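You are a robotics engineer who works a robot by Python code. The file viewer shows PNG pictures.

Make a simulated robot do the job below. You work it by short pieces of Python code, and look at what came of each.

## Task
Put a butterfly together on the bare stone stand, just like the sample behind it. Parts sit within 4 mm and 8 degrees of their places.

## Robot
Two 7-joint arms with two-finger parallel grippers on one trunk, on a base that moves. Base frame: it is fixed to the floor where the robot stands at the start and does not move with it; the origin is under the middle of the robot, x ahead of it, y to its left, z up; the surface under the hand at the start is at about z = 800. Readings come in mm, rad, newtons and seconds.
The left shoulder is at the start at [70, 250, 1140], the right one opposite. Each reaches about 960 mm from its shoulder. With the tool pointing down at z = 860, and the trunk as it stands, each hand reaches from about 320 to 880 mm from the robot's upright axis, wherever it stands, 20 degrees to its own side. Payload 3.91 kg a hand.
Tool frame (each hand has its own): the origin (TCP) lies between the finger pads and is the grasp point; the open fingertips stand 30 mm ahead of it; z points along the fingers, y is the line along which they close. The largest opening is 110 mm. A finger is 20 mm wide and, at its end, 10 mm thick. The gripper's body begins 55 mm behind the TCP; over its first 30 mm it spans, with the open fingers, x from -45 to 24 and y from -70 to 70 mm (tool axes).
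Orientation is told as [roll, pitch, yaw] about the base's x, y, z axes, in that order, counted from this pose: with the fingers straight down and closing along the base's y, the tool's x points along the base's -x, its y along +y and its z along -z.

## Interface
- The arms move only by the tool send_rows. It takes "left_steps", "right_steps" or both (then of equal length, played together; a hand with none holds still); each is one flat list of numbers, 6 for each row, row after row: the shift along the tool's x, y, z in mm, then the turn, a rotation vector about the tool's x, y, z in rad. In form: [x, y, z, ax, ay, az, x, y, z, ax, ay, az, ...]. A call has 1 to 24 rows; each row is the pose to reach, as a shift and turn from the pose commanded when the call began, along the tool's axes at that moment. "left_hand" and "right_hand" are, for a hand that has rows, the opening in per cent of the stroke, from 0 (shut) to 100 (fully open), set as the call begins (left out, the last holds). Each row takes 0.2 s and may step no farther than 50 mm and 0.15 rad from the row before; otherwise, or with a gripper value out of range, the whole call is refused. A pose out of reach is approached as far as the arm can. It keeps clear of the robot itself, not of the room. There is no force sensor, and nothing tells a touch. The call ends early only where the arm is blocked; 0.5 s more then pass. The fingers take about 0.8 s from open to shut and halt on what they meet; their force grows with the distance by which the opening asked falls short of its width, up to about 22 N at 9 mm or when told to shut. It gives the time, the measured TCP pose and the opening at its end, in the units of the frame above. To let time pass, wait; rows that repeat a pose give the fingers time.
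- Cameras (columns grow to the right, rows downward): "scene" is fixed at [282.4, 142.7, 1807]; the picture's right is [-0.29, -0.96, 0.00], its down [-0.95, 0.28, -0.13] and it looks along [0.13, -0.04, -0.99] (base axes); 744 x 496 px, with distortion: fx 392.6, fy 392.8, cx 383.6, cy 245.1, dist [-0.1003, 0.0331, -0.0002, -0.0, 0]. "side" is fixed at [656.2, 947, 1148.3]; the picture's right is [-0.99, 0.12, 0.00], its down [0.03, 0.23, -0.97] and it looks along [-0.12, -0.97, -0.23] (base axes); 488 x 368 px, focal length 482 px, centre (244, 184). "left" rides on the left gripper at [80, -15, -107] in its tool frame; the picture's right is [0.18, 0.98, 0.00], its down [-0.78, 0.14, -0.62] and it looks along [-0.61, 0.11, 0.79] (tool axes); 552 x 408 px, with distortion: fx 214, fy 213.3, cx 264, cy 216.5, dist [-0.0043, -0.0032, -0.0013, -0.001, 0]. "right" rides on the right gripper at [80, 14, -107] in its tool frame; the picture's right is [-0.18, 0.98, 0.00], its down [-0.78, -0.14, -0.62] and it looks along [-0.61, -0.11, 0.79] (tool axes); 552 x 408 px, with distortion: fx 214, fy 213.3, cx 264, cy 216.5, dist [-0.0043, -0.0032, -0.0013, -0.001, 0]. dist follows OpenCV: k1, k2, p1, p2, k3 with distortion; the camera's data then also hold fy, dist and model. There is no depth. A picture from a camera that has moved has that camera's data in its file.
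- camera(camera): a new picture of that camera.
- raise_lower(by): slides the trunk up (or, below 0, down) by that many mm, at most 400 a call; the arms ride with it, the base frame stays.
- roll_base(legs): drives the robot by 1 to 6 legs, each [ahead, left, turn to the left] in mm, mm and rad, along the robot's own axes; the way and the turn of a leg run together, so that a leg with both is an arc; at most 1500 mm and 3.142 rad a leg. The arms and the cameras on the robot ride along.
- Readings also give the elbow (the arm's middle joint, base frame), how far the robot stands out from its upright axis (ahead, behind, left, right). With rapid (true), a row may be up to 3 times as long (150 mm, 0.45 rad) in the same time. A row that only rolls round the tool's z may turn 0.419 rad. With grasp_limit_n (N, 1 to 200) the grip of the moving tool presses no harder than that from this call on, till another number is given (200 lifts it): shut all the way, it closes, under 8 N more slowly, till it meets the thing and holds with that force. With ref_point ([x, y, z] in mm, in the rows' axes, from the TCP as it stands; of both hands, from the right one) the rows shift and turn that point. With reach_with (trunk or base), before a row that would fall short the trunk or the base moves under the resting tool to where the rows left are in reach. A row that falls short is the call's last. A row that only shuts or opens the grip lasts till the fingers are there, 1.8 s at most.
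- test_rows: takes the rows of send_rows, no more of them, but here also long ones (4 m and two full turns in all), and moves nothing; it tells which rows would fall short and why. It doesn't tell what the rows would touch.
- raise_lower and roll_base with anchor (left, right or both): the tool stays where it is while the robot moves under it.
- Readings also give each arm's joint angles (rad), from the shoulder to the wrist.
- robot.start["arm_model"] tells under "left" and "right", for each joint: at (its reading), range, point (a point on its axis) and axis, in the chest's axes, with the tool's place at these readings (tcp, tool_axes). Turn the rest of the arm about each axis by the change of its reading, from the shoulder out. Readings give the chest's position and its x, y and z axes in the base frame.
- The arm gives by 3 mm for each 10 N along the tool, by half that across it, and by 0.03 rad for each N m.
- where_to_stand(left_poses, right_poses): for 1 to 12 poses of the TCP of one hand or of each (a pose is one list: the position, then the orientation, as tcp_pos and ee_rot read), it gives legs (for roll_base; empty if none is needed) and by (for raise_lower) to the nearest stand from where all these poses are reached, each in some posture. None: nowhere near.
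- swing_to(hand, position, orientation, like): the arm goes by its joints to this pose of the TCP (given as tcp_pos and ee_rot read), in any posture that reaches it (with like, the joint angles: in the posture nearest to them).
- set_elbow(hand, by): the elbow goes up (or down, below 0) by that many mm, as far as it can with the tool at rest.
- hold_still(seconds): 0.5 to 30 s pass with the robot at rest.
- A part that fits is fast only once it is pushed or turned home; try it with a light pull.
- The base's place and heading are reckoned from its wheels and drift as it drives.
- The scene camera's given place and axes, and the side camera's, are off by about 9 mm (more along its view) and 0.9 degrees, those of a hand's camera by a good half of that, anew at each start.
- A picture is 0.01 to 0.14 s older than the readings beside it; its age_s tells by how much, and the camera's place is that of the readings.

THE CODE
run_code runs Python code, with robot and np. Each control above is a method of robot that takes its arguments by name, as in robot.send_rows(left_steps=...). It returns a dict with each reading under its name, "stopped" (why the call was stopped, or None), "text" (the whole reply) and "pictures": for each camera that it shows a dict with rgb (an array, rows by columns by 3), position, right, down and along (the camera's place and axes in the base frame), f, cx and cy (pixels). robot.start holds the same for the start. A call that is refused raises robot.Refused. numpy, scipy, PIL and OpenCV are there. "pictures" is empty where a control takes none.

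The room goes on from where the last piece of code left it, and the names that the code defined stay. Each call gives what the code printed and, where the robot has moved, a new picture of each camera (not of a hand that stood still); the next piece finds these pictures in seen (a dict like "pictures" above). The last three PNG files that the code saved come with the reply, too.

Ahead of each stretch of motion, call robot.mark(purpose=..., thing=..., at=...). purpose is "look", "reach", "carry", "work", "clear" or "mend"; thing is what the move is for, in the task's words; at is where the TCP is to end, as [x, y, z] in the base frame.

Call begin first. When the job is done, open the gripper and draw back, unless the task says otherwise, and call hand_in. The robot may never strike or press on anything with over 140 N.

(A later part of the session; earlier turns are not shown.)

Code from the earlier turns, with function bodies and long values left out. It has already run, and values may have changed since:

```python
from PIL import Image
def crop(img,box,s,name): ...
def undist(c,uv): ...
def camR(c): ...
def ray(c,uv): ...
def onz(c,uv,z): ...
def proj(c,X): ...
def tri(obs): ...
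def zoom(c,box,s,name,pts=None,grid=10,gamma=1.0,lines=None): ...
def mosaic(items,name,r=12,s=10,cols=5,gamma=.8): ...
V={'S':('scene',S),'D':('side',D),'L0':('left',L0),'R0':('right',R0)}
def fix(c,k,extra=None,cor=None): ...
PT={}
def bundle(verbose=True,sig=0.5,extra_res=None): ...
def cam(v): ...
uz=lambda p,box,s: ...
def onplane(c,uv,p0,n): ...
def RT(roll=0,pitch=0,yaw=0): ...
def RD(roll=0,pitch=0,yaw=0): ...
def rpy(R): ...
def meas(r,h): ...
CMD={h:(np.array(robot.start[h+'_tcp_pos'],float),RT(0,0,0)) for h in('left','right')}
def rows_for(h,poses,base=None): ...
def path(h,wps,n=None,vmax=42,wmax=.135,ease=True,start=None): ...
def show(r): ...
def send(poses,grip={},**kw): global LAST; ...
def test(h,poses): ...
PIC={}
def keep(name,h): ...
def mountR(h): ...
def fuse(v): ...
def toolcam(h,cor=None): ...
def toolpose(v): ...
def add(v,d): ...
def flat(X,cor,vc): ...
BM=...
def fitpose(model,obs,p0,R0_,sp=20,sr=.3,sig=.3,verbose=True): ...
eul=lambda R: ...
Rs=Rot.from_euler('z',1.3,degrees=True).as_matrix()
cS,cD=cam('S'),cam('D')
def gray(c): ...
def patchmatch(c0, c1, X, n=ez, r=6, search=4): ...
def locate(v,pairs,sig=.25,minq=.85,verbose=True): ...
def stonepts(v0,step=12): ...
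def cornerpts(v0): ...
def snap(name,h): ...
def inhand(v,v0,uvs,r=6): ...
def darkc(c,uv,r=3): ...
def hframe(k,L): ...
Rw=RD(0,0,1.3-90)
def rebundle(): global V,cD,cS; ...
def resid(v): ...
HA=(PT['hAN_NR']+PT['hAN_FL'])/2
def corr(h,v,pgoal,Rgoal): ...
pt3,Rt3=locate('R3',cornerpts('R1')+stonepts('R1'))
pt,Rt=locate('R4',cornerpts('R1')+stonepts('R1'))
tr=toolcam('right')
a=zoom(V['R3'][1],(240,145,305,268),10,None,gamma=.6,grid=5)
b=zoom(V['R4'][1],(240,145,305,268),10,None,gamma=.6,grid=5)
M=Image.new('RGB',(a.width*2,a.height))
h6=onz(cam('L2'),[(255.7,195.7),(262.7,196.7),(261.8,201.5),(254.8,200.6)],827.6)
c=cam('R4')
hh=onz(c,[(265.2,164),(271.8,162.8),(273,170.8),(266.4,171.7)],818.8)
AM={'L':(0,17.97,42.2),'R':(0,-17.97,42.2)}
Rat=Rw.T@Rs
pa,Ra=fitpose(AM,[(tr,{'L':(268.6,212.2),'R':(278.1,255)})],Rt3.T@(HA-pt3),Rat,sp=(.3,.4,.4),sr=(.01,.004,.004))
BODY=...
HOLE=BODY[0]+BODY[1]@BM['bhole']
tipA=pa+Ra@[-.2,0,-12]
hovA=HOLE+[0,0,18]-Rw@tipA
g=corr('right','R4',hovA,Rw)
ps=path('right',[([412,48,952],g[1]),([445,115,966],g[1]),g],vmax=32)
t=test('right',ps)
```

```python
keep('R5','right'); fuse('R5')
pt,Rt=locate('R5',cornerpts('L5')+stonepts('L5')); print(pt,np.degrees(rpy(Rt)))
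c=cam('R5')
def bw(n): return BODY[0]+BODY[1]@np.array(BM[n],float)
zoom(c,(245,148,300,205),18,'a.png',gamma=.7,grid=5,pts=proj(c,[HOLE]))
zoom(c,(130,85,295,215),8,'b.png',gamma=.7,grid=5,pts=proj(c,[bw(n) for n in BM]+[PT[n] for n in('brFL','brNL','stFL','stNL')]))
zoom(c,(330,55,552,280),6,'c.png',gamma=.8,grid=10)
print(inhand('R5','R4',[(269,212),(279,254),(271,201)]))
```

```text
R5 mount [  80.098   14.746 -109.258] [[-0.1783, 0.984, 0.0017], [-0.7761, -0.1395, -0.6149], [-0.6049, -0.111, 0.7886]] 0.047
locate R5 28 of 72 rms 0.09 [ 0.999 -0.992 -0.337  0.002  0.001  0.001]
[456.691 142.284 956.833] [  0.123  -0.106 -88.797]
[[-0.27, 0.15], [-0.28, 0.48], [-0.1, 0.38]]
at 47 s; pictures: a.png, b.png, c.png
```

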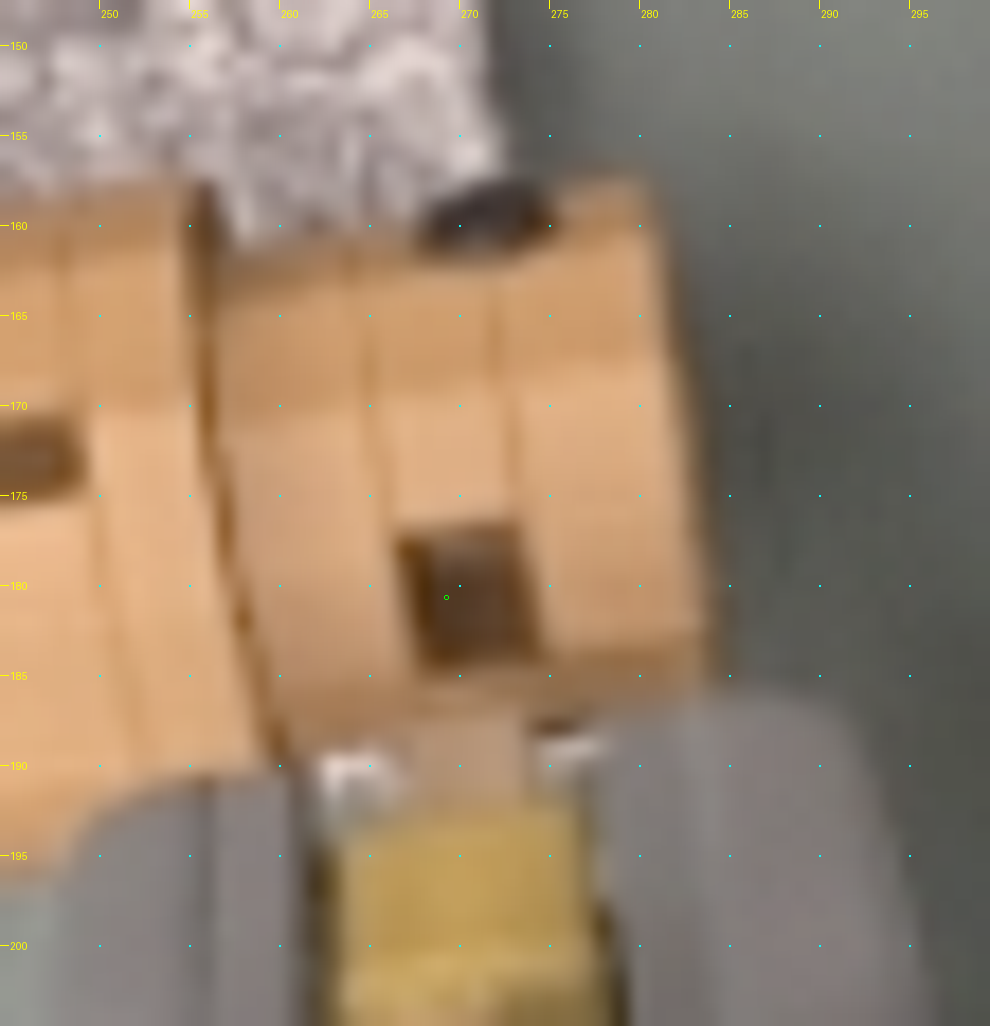

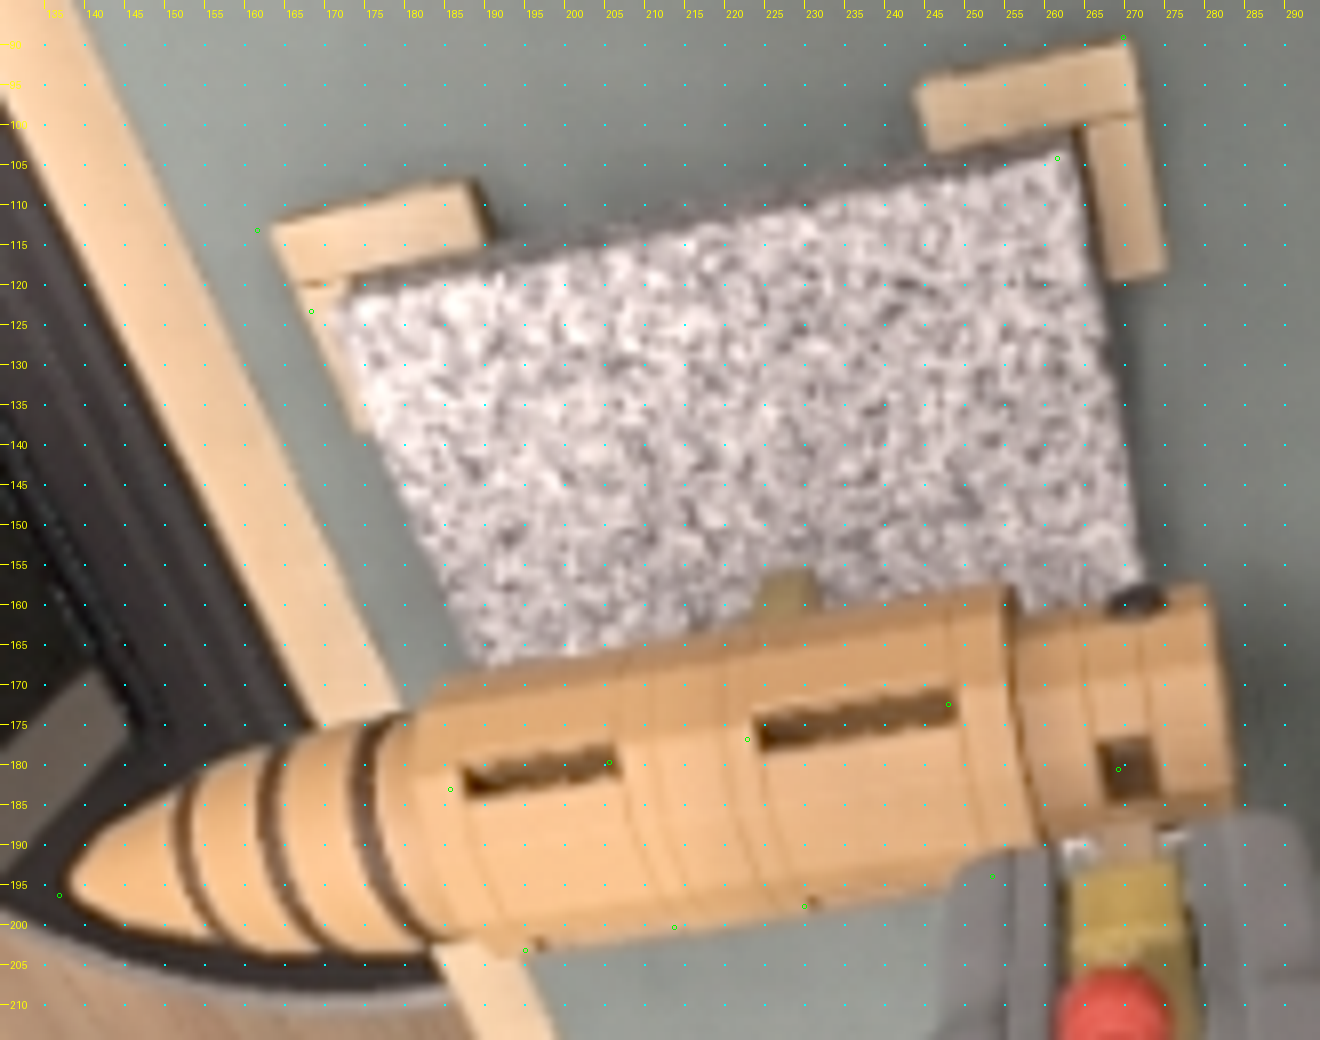

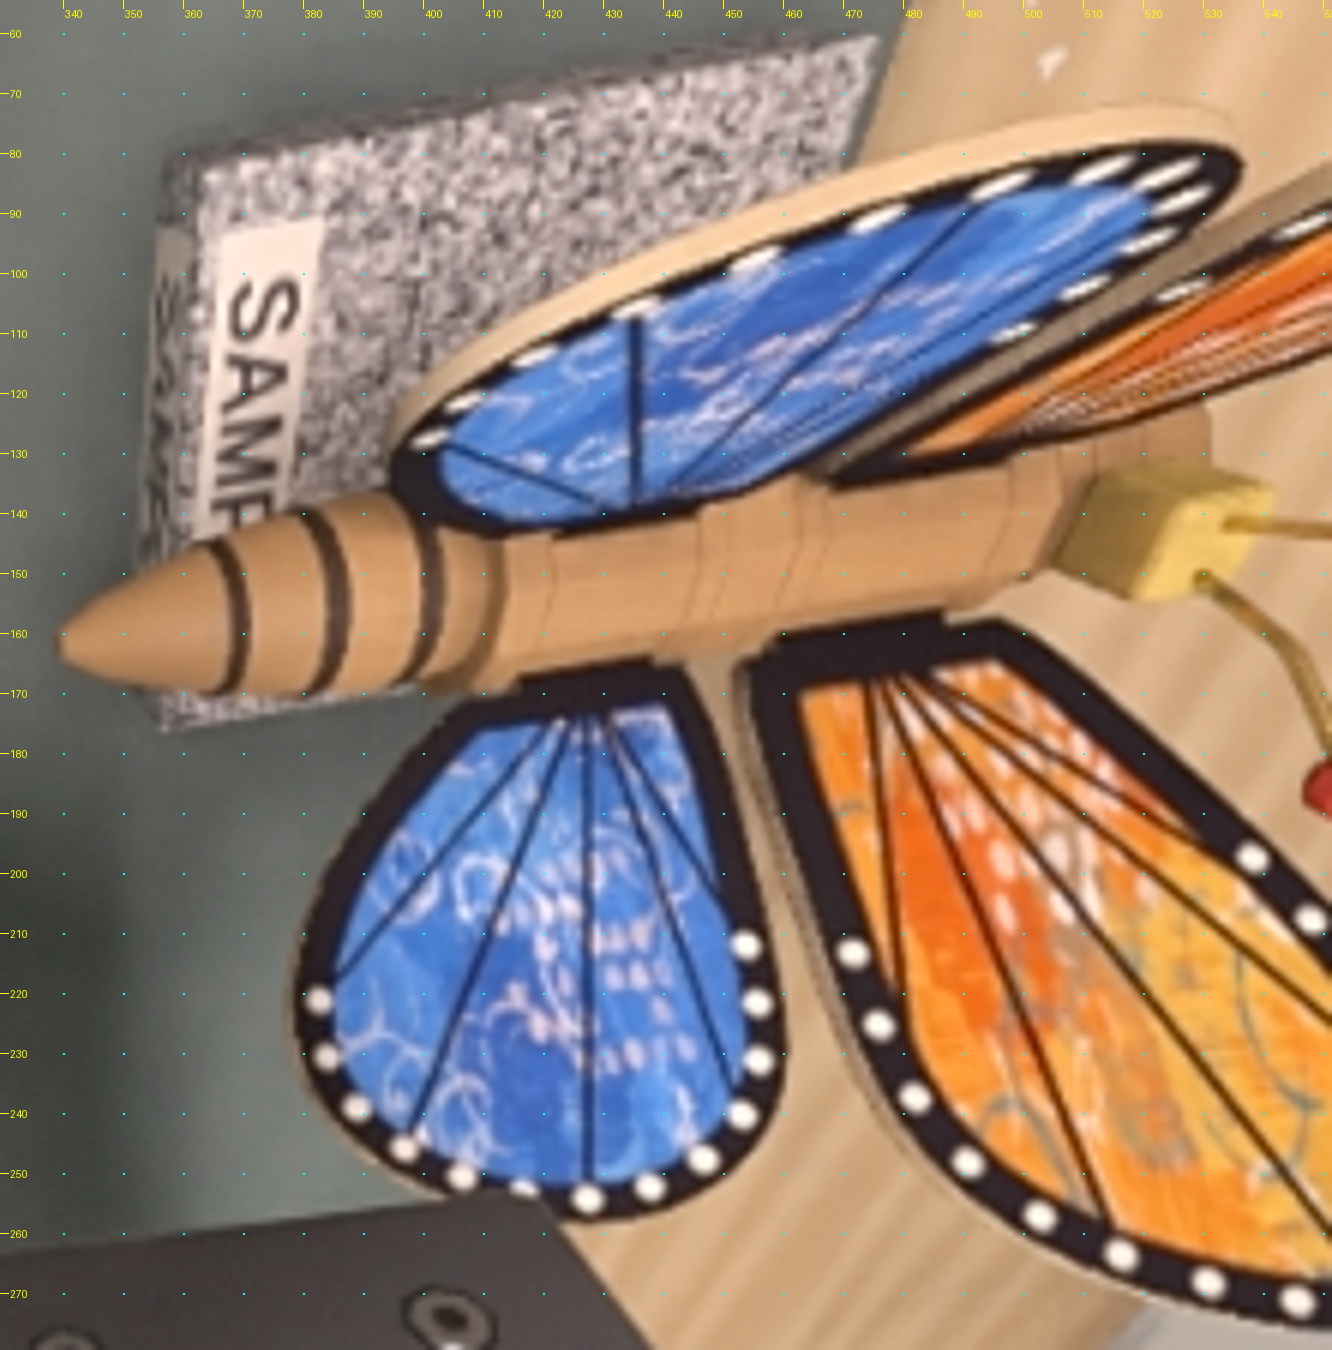

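```python
BR5={'sr1':(249.1,172.6),'sr2':(224.2,176.5),'sr3':(206.9,179.1),'sr4':(187.3,182.4),'bhole':(270.4,180.6),'btail':(137.8,195.3)}
BODY=fitpose(BM,[(c,BR5)],np.array([410.3,139.9,882.2]),Rs,sp=(1,.7,.4),sr=.006); print(BODY[0],eul(BODY[1]))
print('hole',onz(c,[(266.4,177.3),(273.1,176.4),(274.6,184.2),(267.8,185.1)],BODY[0][2]+12.4))
print('slot corners',((onplane(c,[(223.6,174.3),(248.8,170.3),(249.4,174.9),(224.6,178.8)],bw('sr1'),BODY[1]@[0,.667,.745])-BODY[0])@BODY[1]))
HOLE=onz(c,(270.45,180.75),BODY[0][2]+12.4)[0]
tip=pt+Rt@tipA; print(HOLE,tip)
# sample wing planes
c0=cam('L0'); z6=lambda p:uz(p,(330,55),6)
zl=[(252,836),(217,845),(181,848),(149,845),(123,835),(101,818),(86,797),(79,773),(81,748),(93,724),(114,705),(144,691),(179,687)]
zd=[(522,355),(523,321),(529,288),(546,259),(574,237),(609,225),(647,221),(685,228),(720,240),(753,261),(780,287),(795,318),(796,350)]
zr=[(745,944),(757,1002),(759,1060),(742,1115),(704,1160),(650,1187),(588,1199),None,(463,1177),(404,1148),(357,1107),(327,1056),(319,1000)]
Wb=np.array([tri([(c0,uz(a,(0,0),4)),(cD,uz(b,(160,155),9)),(c,z6(r_))])[0] for a,b,r_ in zip(zl,zd,zr) if r_])
zl=[(256,868),(220,881),(184,896),(153,916),(131,939),(118,964),(112,990),(113,1015)]
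zd=[(457,348),(452,301),(441,259),(422,220),(386,188),(347,164),(301,146),(256,131)]
zr=[(853,953),(879,1025),(915,1098),(968,1163),(1041,1216),(1121,1254),(1208,1282),(1297,1300)]
Wo=np.array([tri([(c0,uz(a,(0,0),4)),(cD,uz(b,(160,155),9)),(c,z6(r_))])[0] for a,b,r_ in zip(zl,zd,zr)])
so=np.array([604.6,144.6,882.2])
for W in(Wb,Wo):
    Q=(W-so)@Rs; k=np.polyfit(Q[:,2],Q[:,1],1); print(Q.round(1).tolist(),np.degrees(np.arctan(k[0])),k[1])
d=HOLE+[0,0,2.5]-tip
r=send({'right':path('right',[(CMD['right'][0]+d,CMD['right'][1])],n=3)})
```

```text
res [ 0.2 -0.2 -0.  -0.   0.   0.2 -0.3  0.1  0.  -0.  -0.   0.1] 
 sd [0.164 0.203 0.334 0.006 0.004 0.003]
[410.424 140.005 881.954] [ 0.01 -0.38  0.9 ]
hole [[454.102 144.324 894.354]
 [459.991 144.236 894.354]
 [460.267 136.391 894.354]
 [454.141 136.473 894.354]]
slot corners [[ 7.555 12.454 11.081]
 [29.998 12.36  11.164]
 [30.009  9.326 13.88 ]
 [ 7.97   9.401 13.813]]
[457.107 140.409 894.354] [456.919 141.053 912.049]
[[-6.4, -37.9, 45.3], [-6.9, -43.5, 51.3], [-8.6, -49.2, 56.7], [-12.5, -53.6, 61.5], [-18.6, -56.4, 65.2], [-25.9, -57.9, 67.0], [-33.7, -58.1, 67.5], [-48.3, -55.2, 63.8], [-54.6, -52.2, 60.0], [-59.4, -47.7, 55.6], [-61.8, -42.8, 50.2], [-61.3, -37.4, 44.9]] -42.829464642891544 3.9052634358989784
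[[6.5, -40.5, 46.8], [6.8, -46.6, 54.7], [8.5, -53.3, 61.9], [11.9, -58.9, 68.8], [18.6, -64.5, 74.2], [26.2, -68.4, 78.6], [35.4, -71.8, 81.9], [44.3, -73.6, 84.8]] -41.69056902029779 1.7163898122071355
left [389.8 349.5 972.8] [ -0.34  -0.23 -88.35] w 52.7 meas-cmd [ 0.5 -0.3  1.4] [-0.24  0.34  0.35] q [1.384, 1.388, -1.29, 2.358, 1.618, -1.663, -0.574]
right [454.6 139.8 942.7] [  0.11  -0.23 -88.92] w 11.1 meas-cmd [-1.7 -1.   1.1] [-0.1  -0.08  0.01] q [1.562, 0.002, -1.58, 1.677, -1.585, 1.566, 0.086]
stopped None t 47.7 chest [3.3, 1.7, 1140.9]
at 48 s; pictures: scene, right, side
```

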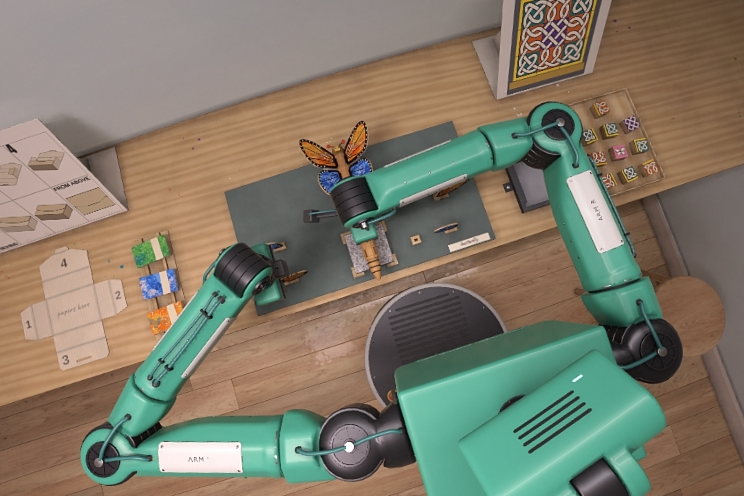

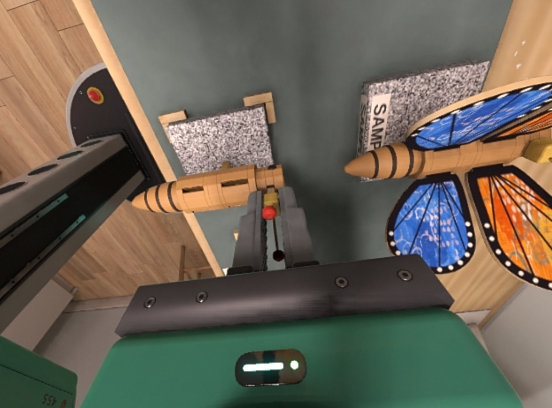

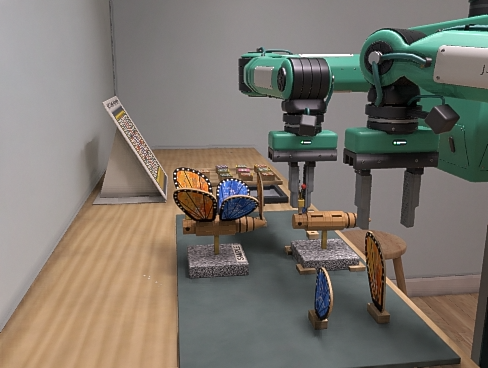

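```python
keep('R6','right'); fuse('R6')
def stoneL(v0): 
    C=np.array([410.3,140.3,828.3]); return [(v0,C+Rs@[x,y,0]) for x in np.arange(-42,43,10.5) for y in (42,32,22,12)]
bodypts5=[('R5',bw(n)) for n in('sr1','sr2','sr3','sr4')]
pt,Rt=locate('R6',stoneL('R5')+bodypts5+[('R5',PT[n]) for n in('brFL','brNL')]); print(pt,np.degrees(rpy(Rt)),'tip-hole',pt+Rt@tipA-HOLE)
c=cam('R6')
hc=[HOLE+Rs@[x,y,0] for x,y in((-3.05,3.9),(3.05,3.9),(3.05,-3.9),(-3.05,-3.9),(-3.05,3.9))]
pc=[pt+Rt@(tipA+Ra@[x,y,0]) for x,y in((-2.8,3.5),(2.8,3.5))]
a=zoom(c,(250,160,295,210),18,None,gamma=.7,grid=5); b=zoom(c,(250,160,295,210),18,None,gamma=.7,grid=5,lines=[proj(c,hc),proj(c,pc)])
M=Image.new('RGB',(a.width*2,a.height)); M.paste(a,(0,0)); M.paste(b,(a.width,0)); M.save('a.png')
zoom(seen['side'],(280,180,330,235),18,'b.png',gamma=.7,grid=5,pts=proj(cD,[HOLE,pt+Rt@tipA]))
```

```text
R6 mount [  81.502   15.258 -107.497] [[-0.1791, 0.9838, 0.0019], [-0.7748, -0.1399, -0.6165], [-0.6062, -0.1119, 0.7874]] 0.029
locate R6 42 of 42 rms 0.05 [ 1.648 -1.609 -0.511  0.003  0.001 -0.   ]
[457.146 142.052 942.188] [  0.035  -0.109 -88.783] tip-hole [0.198 0.408 3.049]
at 48 s; pictures: a.png, b.png
```

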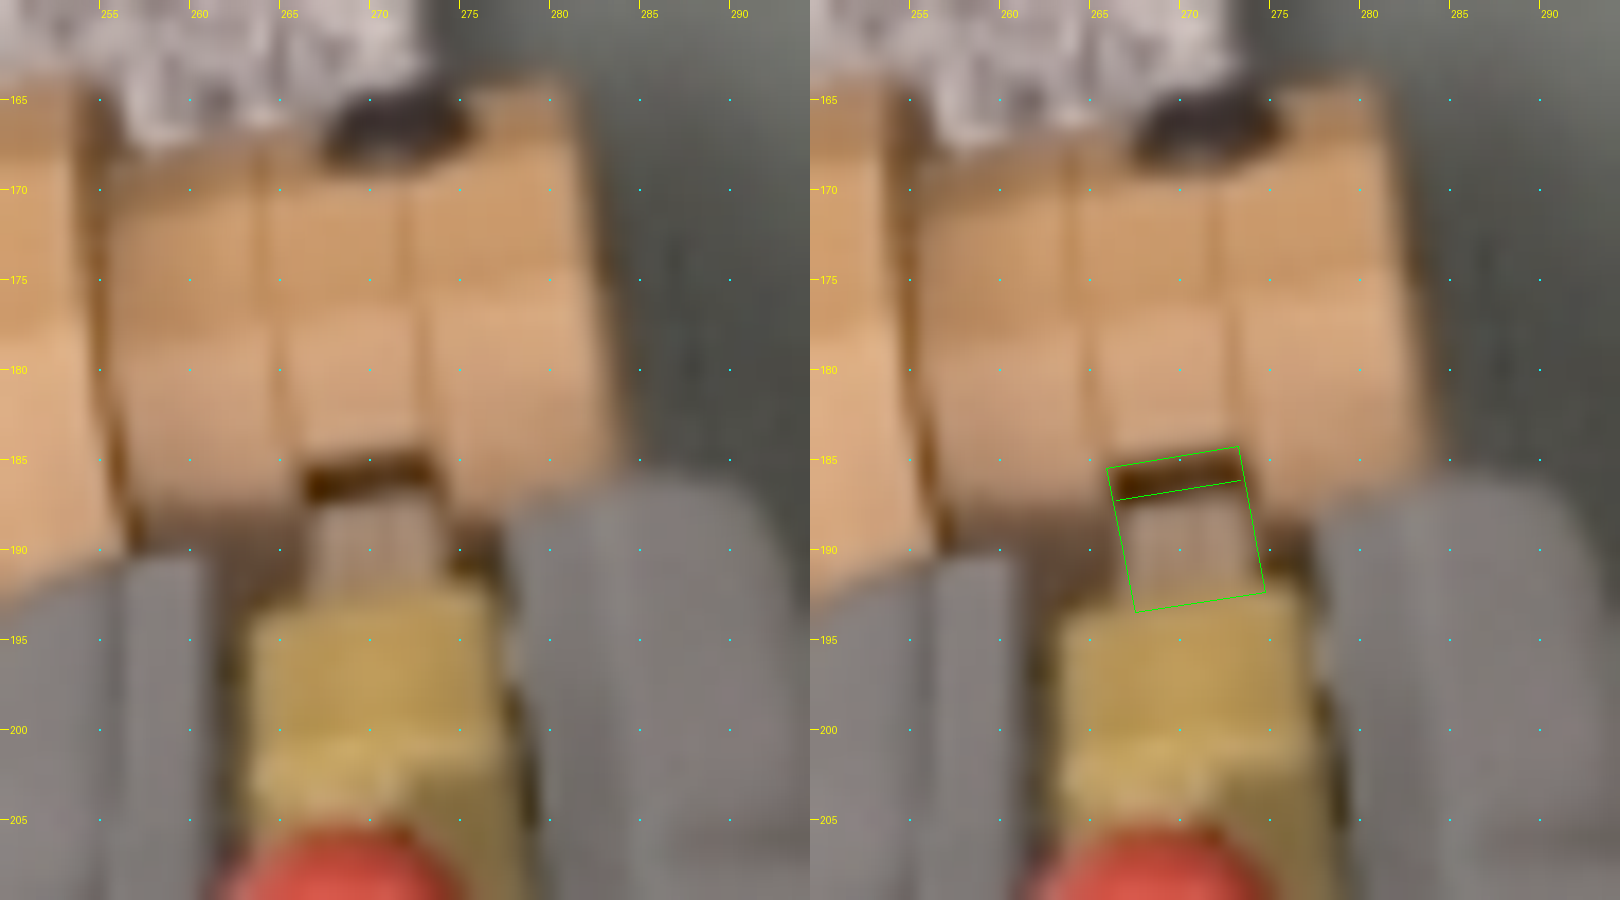

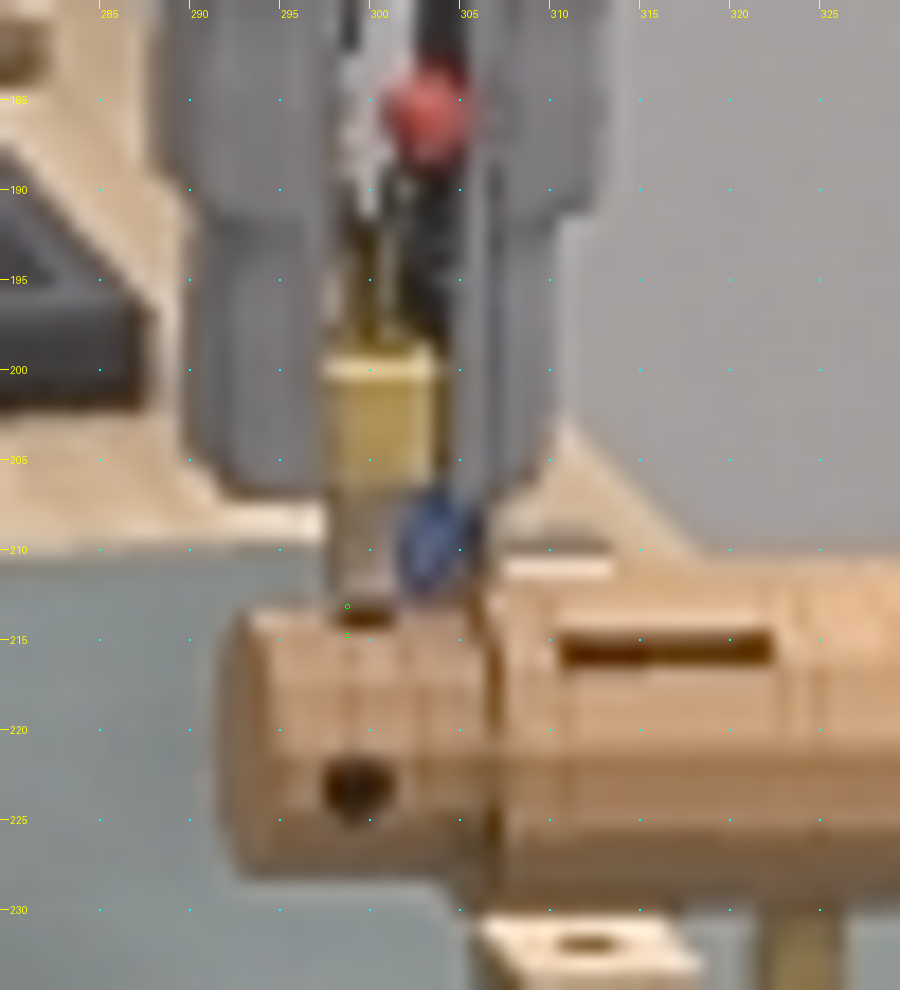

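```python
robot.mark(purpose='work',thing='antennae',at=[457,141,928])
p0,R0c=CMD['right']
r=send({'right':[(p0+[-.15,-.35,-z],R0c) for z in(1.5,4,7)]})
AUV=[(269,212),(279,254),(271,201)]
def chkA(n):
    snap(n,'right')
    pt,Rt=locate(n,stoneL('R5')+bodypts5); print(pt,np.degrees(rpy(Rt)),'true-cmd',pt-CMD['right'][0],'tip-hole',pt+Rt@tipA-HOLE,inhand(n,'R6',AUV))
print('free true-cmd',pt-p0)
chkA('R7')
```

```text
left [389.8 349.5 972.9] [ -0.34  -0.23 -88.35] w 52.7 meas-cmd [ 0.5 -0.3  1.5] [-0.24  0.34  0.35] q [1.384, 1.388, -1.29, 2.358, 1.618, -1.663, -0.574]
right [456.8 139.5 937.3] [  0.4   -0.17 -88.98] w 11.1 meas-cmd [ 0.6 -0.9  2.7] [-0.04 -0.36 -0.05] q [1.555, 0.005, -1.588, 1.681, -1.599, 1.559, 0.087]
stopped None t 48.6 chest [3.3, 1.7, 1141.0]
free true-cmd [0.841 1.254 0.55 ]
locate R7 40 of 40 rms 0.07 [-2.176 -0.848 -1.4    0.002  0.009  0.005]
[456.204 141.374 937.325] [  0.997  -0.095 -88.8  ] true-cmd [0.049 0.925 2.687] tip-hole [ 0.008 -0.244 -1.805] [[0.09, 0.0], [-0.05, -0.02], [0.02, 0.0]]
at 49 s; pictures: scene, right, side
```

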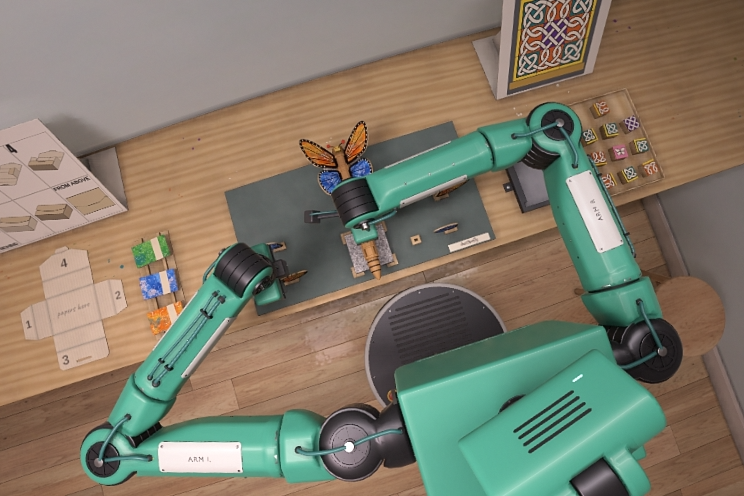

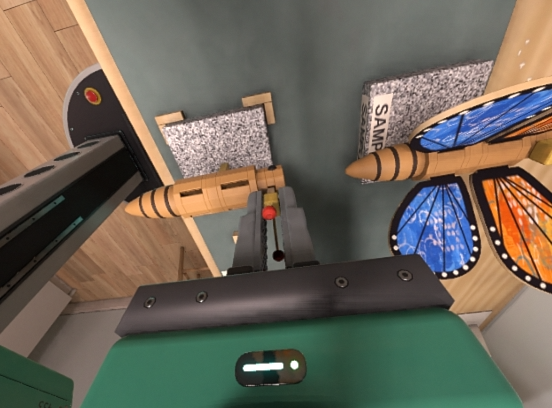

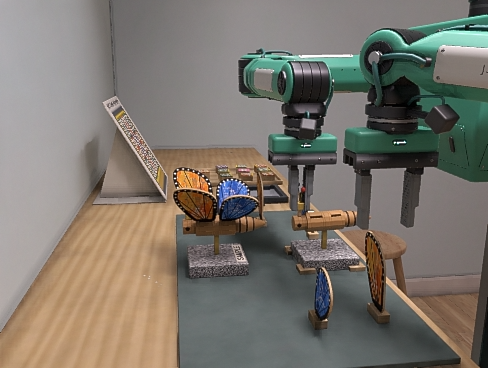

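```python
a=zoom(V['R6'][1],(250,160,295,210),16,None,gamma=.7,grid=5); b=zoom(V['R7'][1],(250,160,295,210),16,None,gamma=.7,grid=5)
M=Image.new('RGB',(a.width*2,a.height)); M.paste(a,(0,0)); M.paste(b,(a.width,0)); M.save('a.png')
a=zoom(PIC['R6']['side'],(280,190,360,275),9,None,gamma=.7,grid=5); b=zoom(seen['side'],(280,190,360,275),9,None,gamma=.7,grid=5)
M=Image.new('RGB',(a.width*2,a.height)); M.paste(a,(0,0)); M.paste(b,(a.width,0)); M.save('b.png')
V['tmpD']=('side',seen['side']); V['tmpD0']=('side',PIC['R6']['side'])
print(inhand('tmpD','tmpD0',[(299,223),(311,216),(341,215),(348,222),(323,245),(305,262),(355,258),(300,203)],r=4))
```

```text
[[-0.47, 1.74], [-0.88, 0.84], [-0.61, -0.79], [-0.26, -1.13], [0.01, -0.09], [0.02, -0.04], [0.03, 0.02], [-0.71, 3.27]]
at 49 s; pictures: a.png, b.png
```

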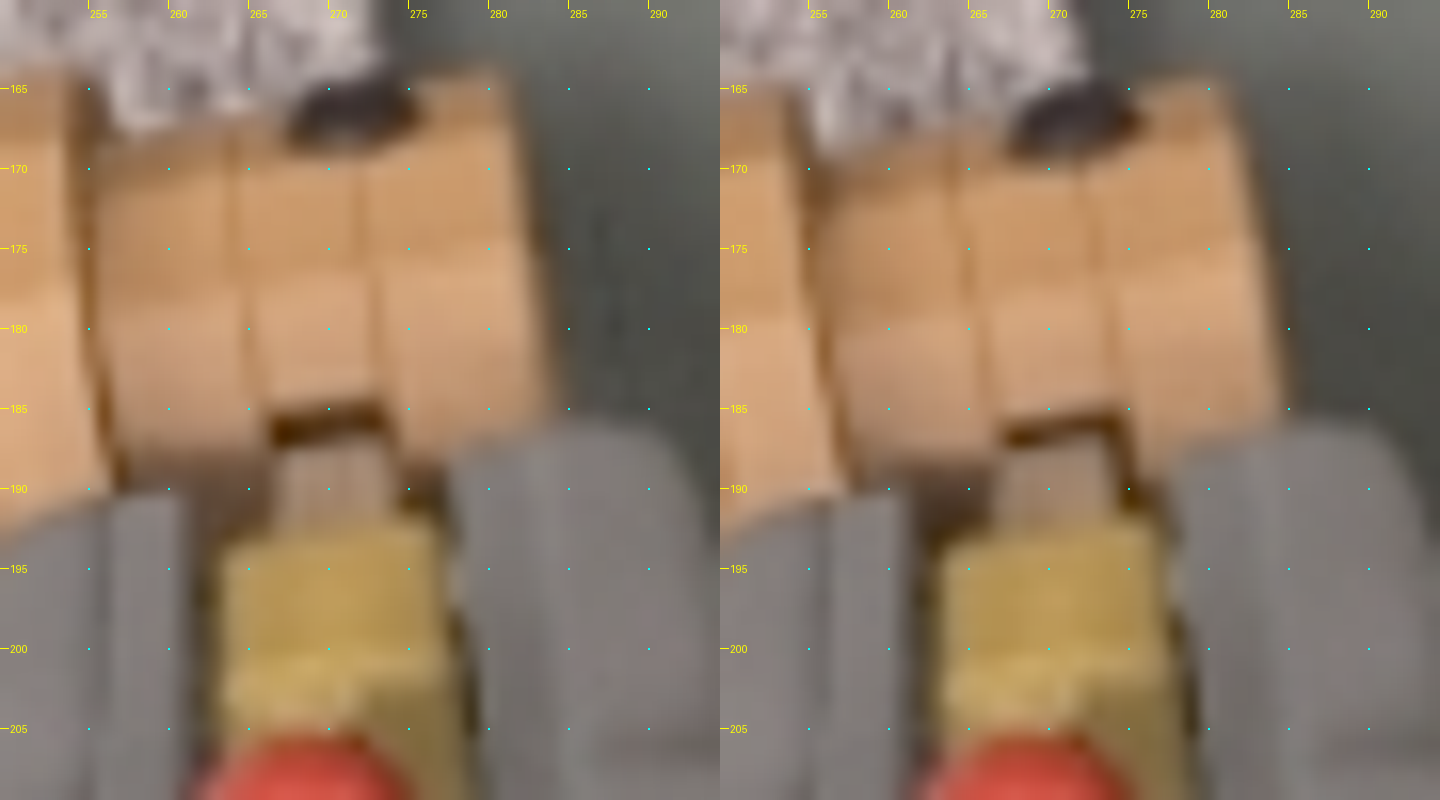

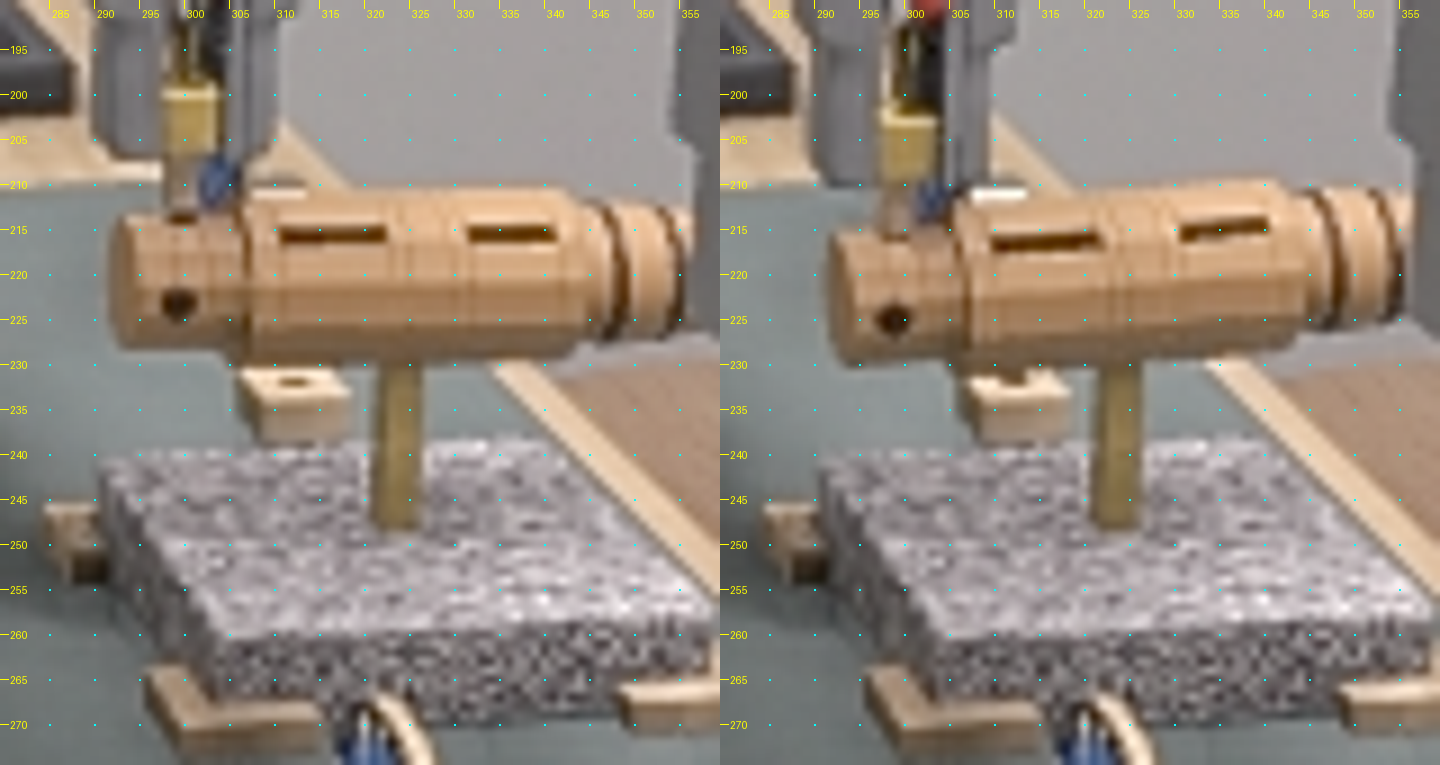

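```python
robot.mark(purpose='mend',thing='antennae',at=[457,142,941])
p0,R0c=CMD['right']
r=send({'right':[(p0+[0,0,3],R0c),(p0+[0.1,1.0,5.5],R0c)]})
```

```text
left [389.6 349.5 972.9] [ -0.34  -0.23 -88.35] w 52.7 meas-cmd [ 0.3 -0.3  1.5] [-0.24  0.34  0.35] q [1.384, 1.388, -1.29, 2.358, 1.618, -1.663, -0.574]
right [454.6 141.2 939.1] [  0.06  -0.34 -89.04] w 11.1 meas-cmd [-1.7 -0.2 -1. ] [-0.22 -0.02 -0.1 ] q [1.56, 0.0, -1.581, 1.674, -1.588, 1.564, 0.086]
stopped None t 49.2 chest [3.2, 1.7, 1140.9]
at 49 s; pictures: scene, right, side
```

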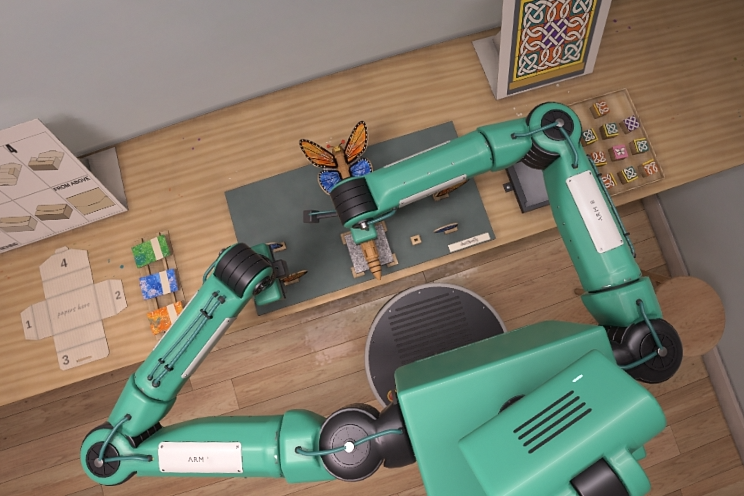

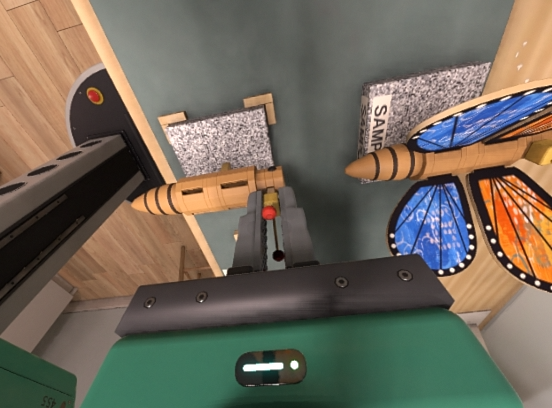

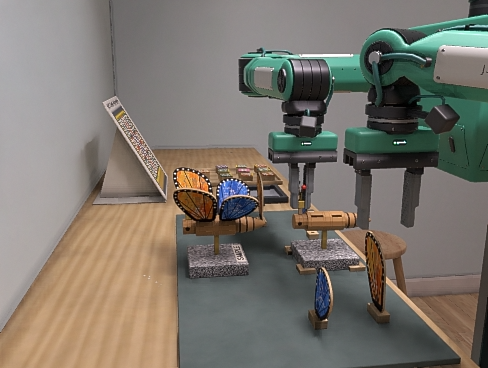

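```python
keep('R8','right'); fuse('R8')
pt,Rt=locate('R8',stoneL('R5')); print(pt,np.degrees(rpy(Rt)),'true-cmd',pt-CMD['right'][0],'tip-hole',pt+Rt@tipA-HOLE,inhand('R8','R6',AUV))
V['tmpD']=('side',seen['side'])
SUV=[(299,223),(311,216),(341,215),(348,222),(323,245),(300,203)]
print(inhand('tmpD','tmpD0',SUV,r=4))
a=zoom(V['R6'][1],(255,172,290,202),22,None,gamma=.7,grid=5); b=zoom(V['R8'][1],(255,172,290,202),22,None,gamma=.7,grid=5)
M=Image.new('RGB',(a.width*2,a.height)); M.paste(a,(0,0)); M.paste(b,(a.width,0)); M.save('a.png')
a=zoom(PIC['R6']['side'],(285,192,325,232),18,None,gamma=.7,grid=5); b=zoom(seen['side'],(285,192,325,232),18,None,gamma=.7,grid=5)
M=Image.new('RGB',(a.width*2,a.height)); M.paste(a,(0,0)); M.paste(b,(a.width,0)); M.save('b.png')
```

```text
R8 mount [  79.507   15.157 -108.864] [[-0.1762, 0.9843, -0.0008], [-0.7766, -0.1395, -0.6143], [-0.6048, -0.1077, 0.7891]] 0.027
locate R8 36 of 36 rms 0.05 [ 0.984 -0.876 -1.415  0.002  0.001  0.001]
[456.915 142.726 940.254] [  0.152  -0.118 -88.792] true-cmd [0.66  1.278 0.116] tip-hole [0.059 1.077 1.116] [[0.1, 0.13], [-0.14, -0.06], [0.02, 0.01]]
[[0.11, 0.01], [0.02, -0.02], [0.01, -0.03], [0.03, -0.16], [-0.0, -0.09], [0.03, 1.37]]
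at 49 s; pictures: a.png, b.png
```

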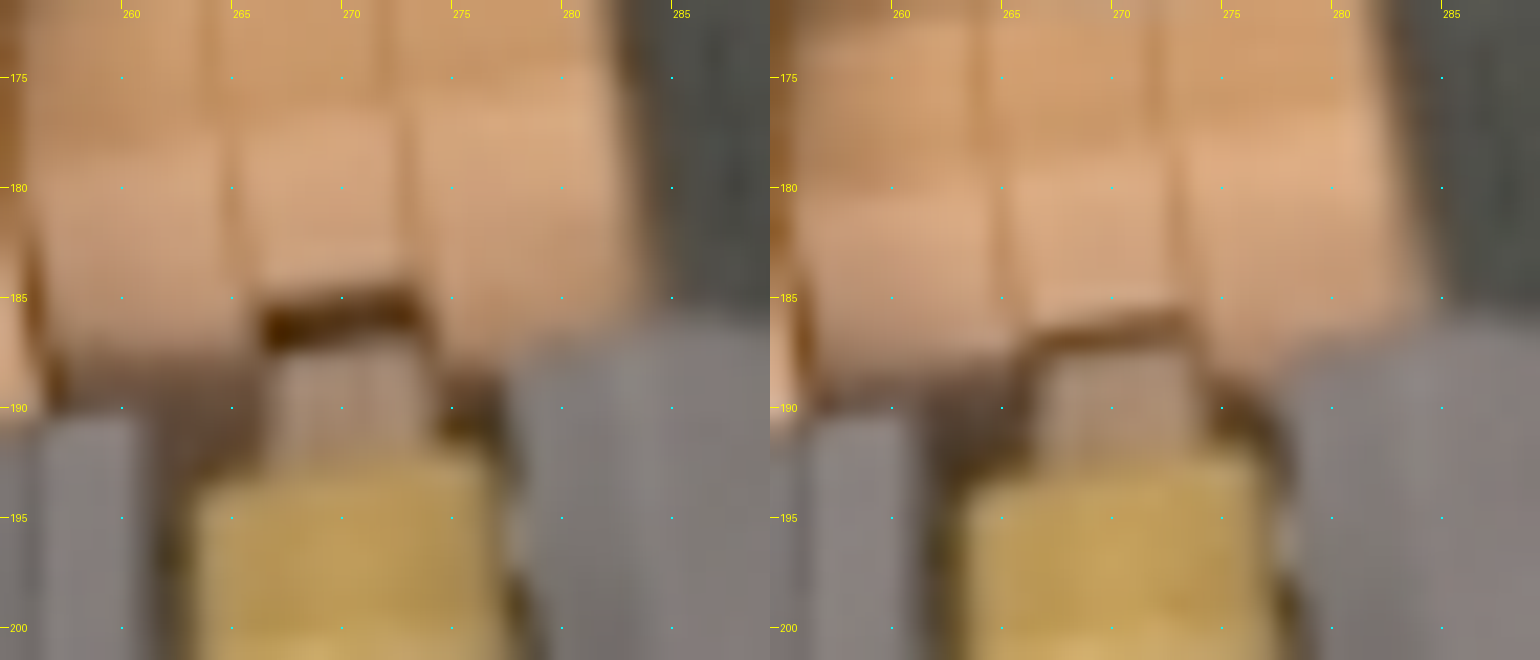

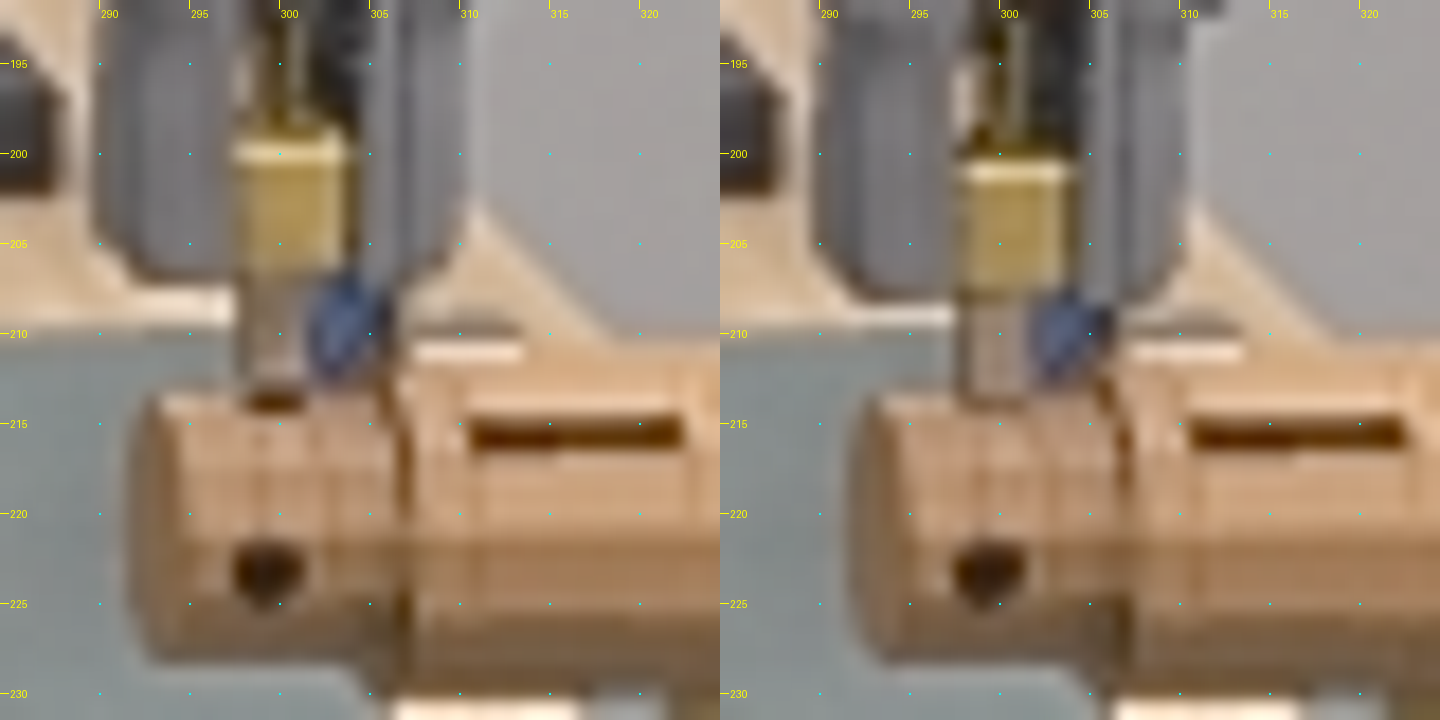

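```python
robot.mark(purpose='work',thing='antennae',at=[457,142,928])
p0,R0c=CMD['right']
r=send({'right':[(p0+[0,-.1,-z],R0c) for z in(1.5,3,4.5)]})
def chk(n,h,pairs,ref,uvs):
    snap(n,h)
    pt,Rt=locate(n,pairs); V['tmpD']=('side',robot.camera(camera='side')['pictures']['side'])
    print(pt,np.degrees(rpy(Rt)),'true-cmd',pt-CMD[h][0],'inhand',inhand(n,ref,uvs),'\n side',inhand('tmpD','tmpD0',SUV,r=4))
    return pt,Rt
pt,Rt=chk('R9','right',stoneL('R5'),'R6',AUV); print(pt+Rt@tipA-HOLE)
zoom(V['R9'][1],(255,172,290,202),22,'a.png',gamma=.7,grid=5)
```

```text
left [389.8 349.5 972.8] [ -0.34  -0.23 -88.35] w 52.7 meas-cmd [ 0.5 -0.3  1.4] [-0.24  0.34  0.35] q [1.384, 1.388, -1.29, 2.358, 1.618, -1.663, -0.574]
right [455.7 140.2 935.2] [  0.06  -0.34 -88.92] w 11.1 meas-cmd [-0.6 -1.1 -0.4] [-0.22 -0.02  0.01] q [1.553, 0.002, -1.588, 1.674, -1.595, 1.559, 0.084]
stopped None t 50.1 chest [3.3, 1.7, 1140.9]
locate R9 36 of 36 rms 0.04 [ 1.41  -0.931 -0.934  0.002  0.001  0.001]
[457.419 142.237 935.738] [  0.138  -0.109 -88.804] true-cmd [1.164 0.889 0.1  ] inhand [[-0.01, 0.05], [-0.18, -0.07], [0.01, 0.03]] 
 side [[-0.15, 0.54], [-0.1, 0.4], [-0.22, -0.15], [-0.01, -0.28], [0.0, -0.08], [-0.48, 3.68]]
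[ 0.552  0.595 -3.4  ]
at 50 s; pictures: scene, right, side, a.png
```

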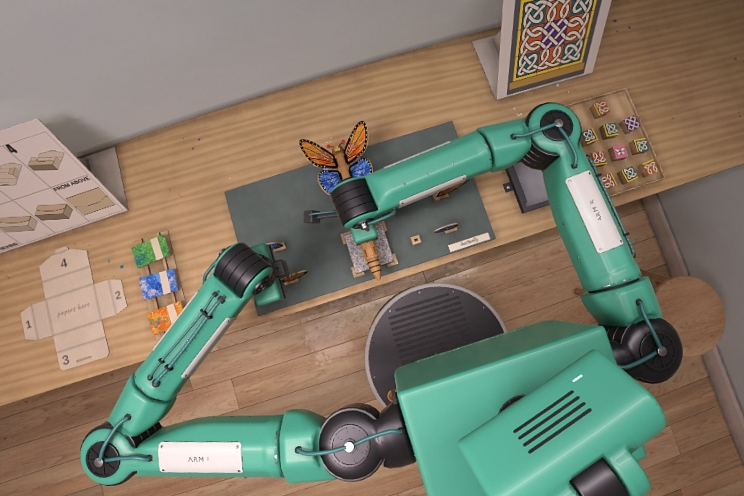

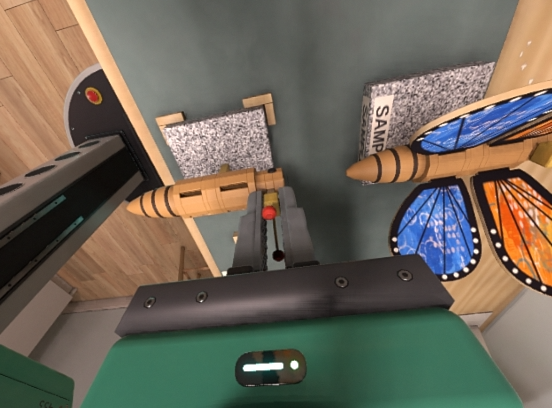

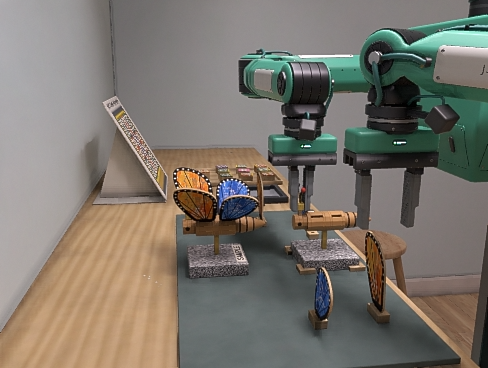

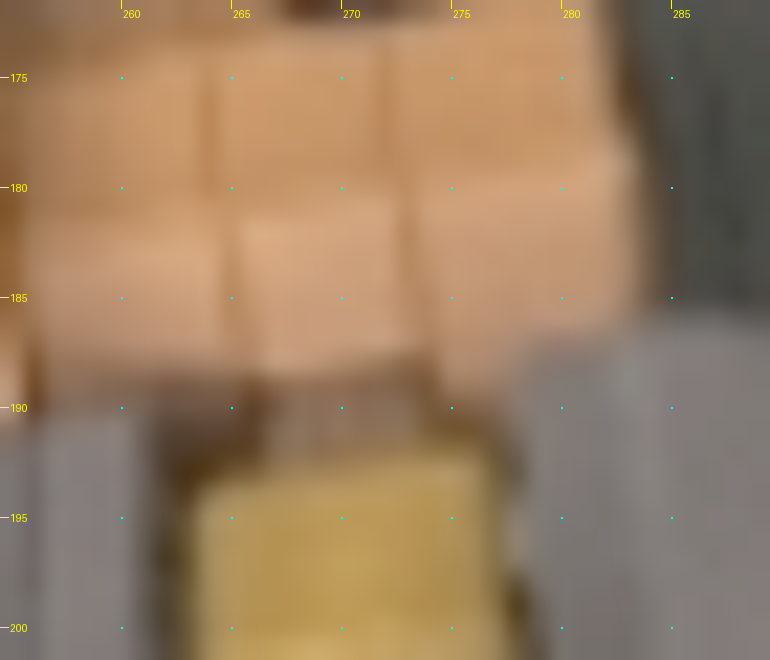

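```python
p0,R0c=CMD['right']
r=send({'right':[(p0+[x,-.15,-z],R0c) for x,z in((.2,3),(.4,6),(.6,9),(.7,11.5))]})
pt,Rt=chk('R10','right',stoneL('R5'),'R6',AUV); print(pt+Rt@tipA-HOLE)
zoom(V['R10'][1],(245,165,300,215),16,'a.png',gamma=.7,grid=5)
zoom(V['tmpD'][1],(280,185,360,240),14,'b.png',gamma=.7,grid=5)
```

```text
left [389.6 349.4 972.9] [ -0.34  -0.23 -88.35] w 52.7 meas-cmd [ 0.3 -0.4  1.5] [-0.24  0.34  0.35] q [1.384, 1.388, -1.29, 2.358, 1.618, -1.663, -0.574]
right [458.1 140.4 929.8] [ -0.06  -0.17 -89.15] w 11.0 meas-cmd [ 1.1 -0.8  5.7] [-0.05  0.09 -0.22] q [1.543, 0.002, -1.595, 1.67, -1.604, 1.55, 0.082]
stopped None t 51.1 chest [3.0, 1.6, 1141.2]
locate R10 36 of 36 rms 0.05 [-0.035 -1.233 -0.901  0.002  0.    -0.001]
[458.497 142.255 929.229] [ -0.049   0.099 -88.916] true-cmd [1.542 1.057 5.091] inhand [[-0.02, 0.05], [-0.21, -0.11], [-0.07, 0.06]] 
 side [[-0.44, 1.65], [-0.55, 0.82], [-0.61, -0.73], [-0.24, -1.08], [-0.01, -0.1], [-3.59, -3.46]]
[ 1.478  0.772 -9.914]
at 51 s; pictures: scene, right, side, a.png, b.png
```

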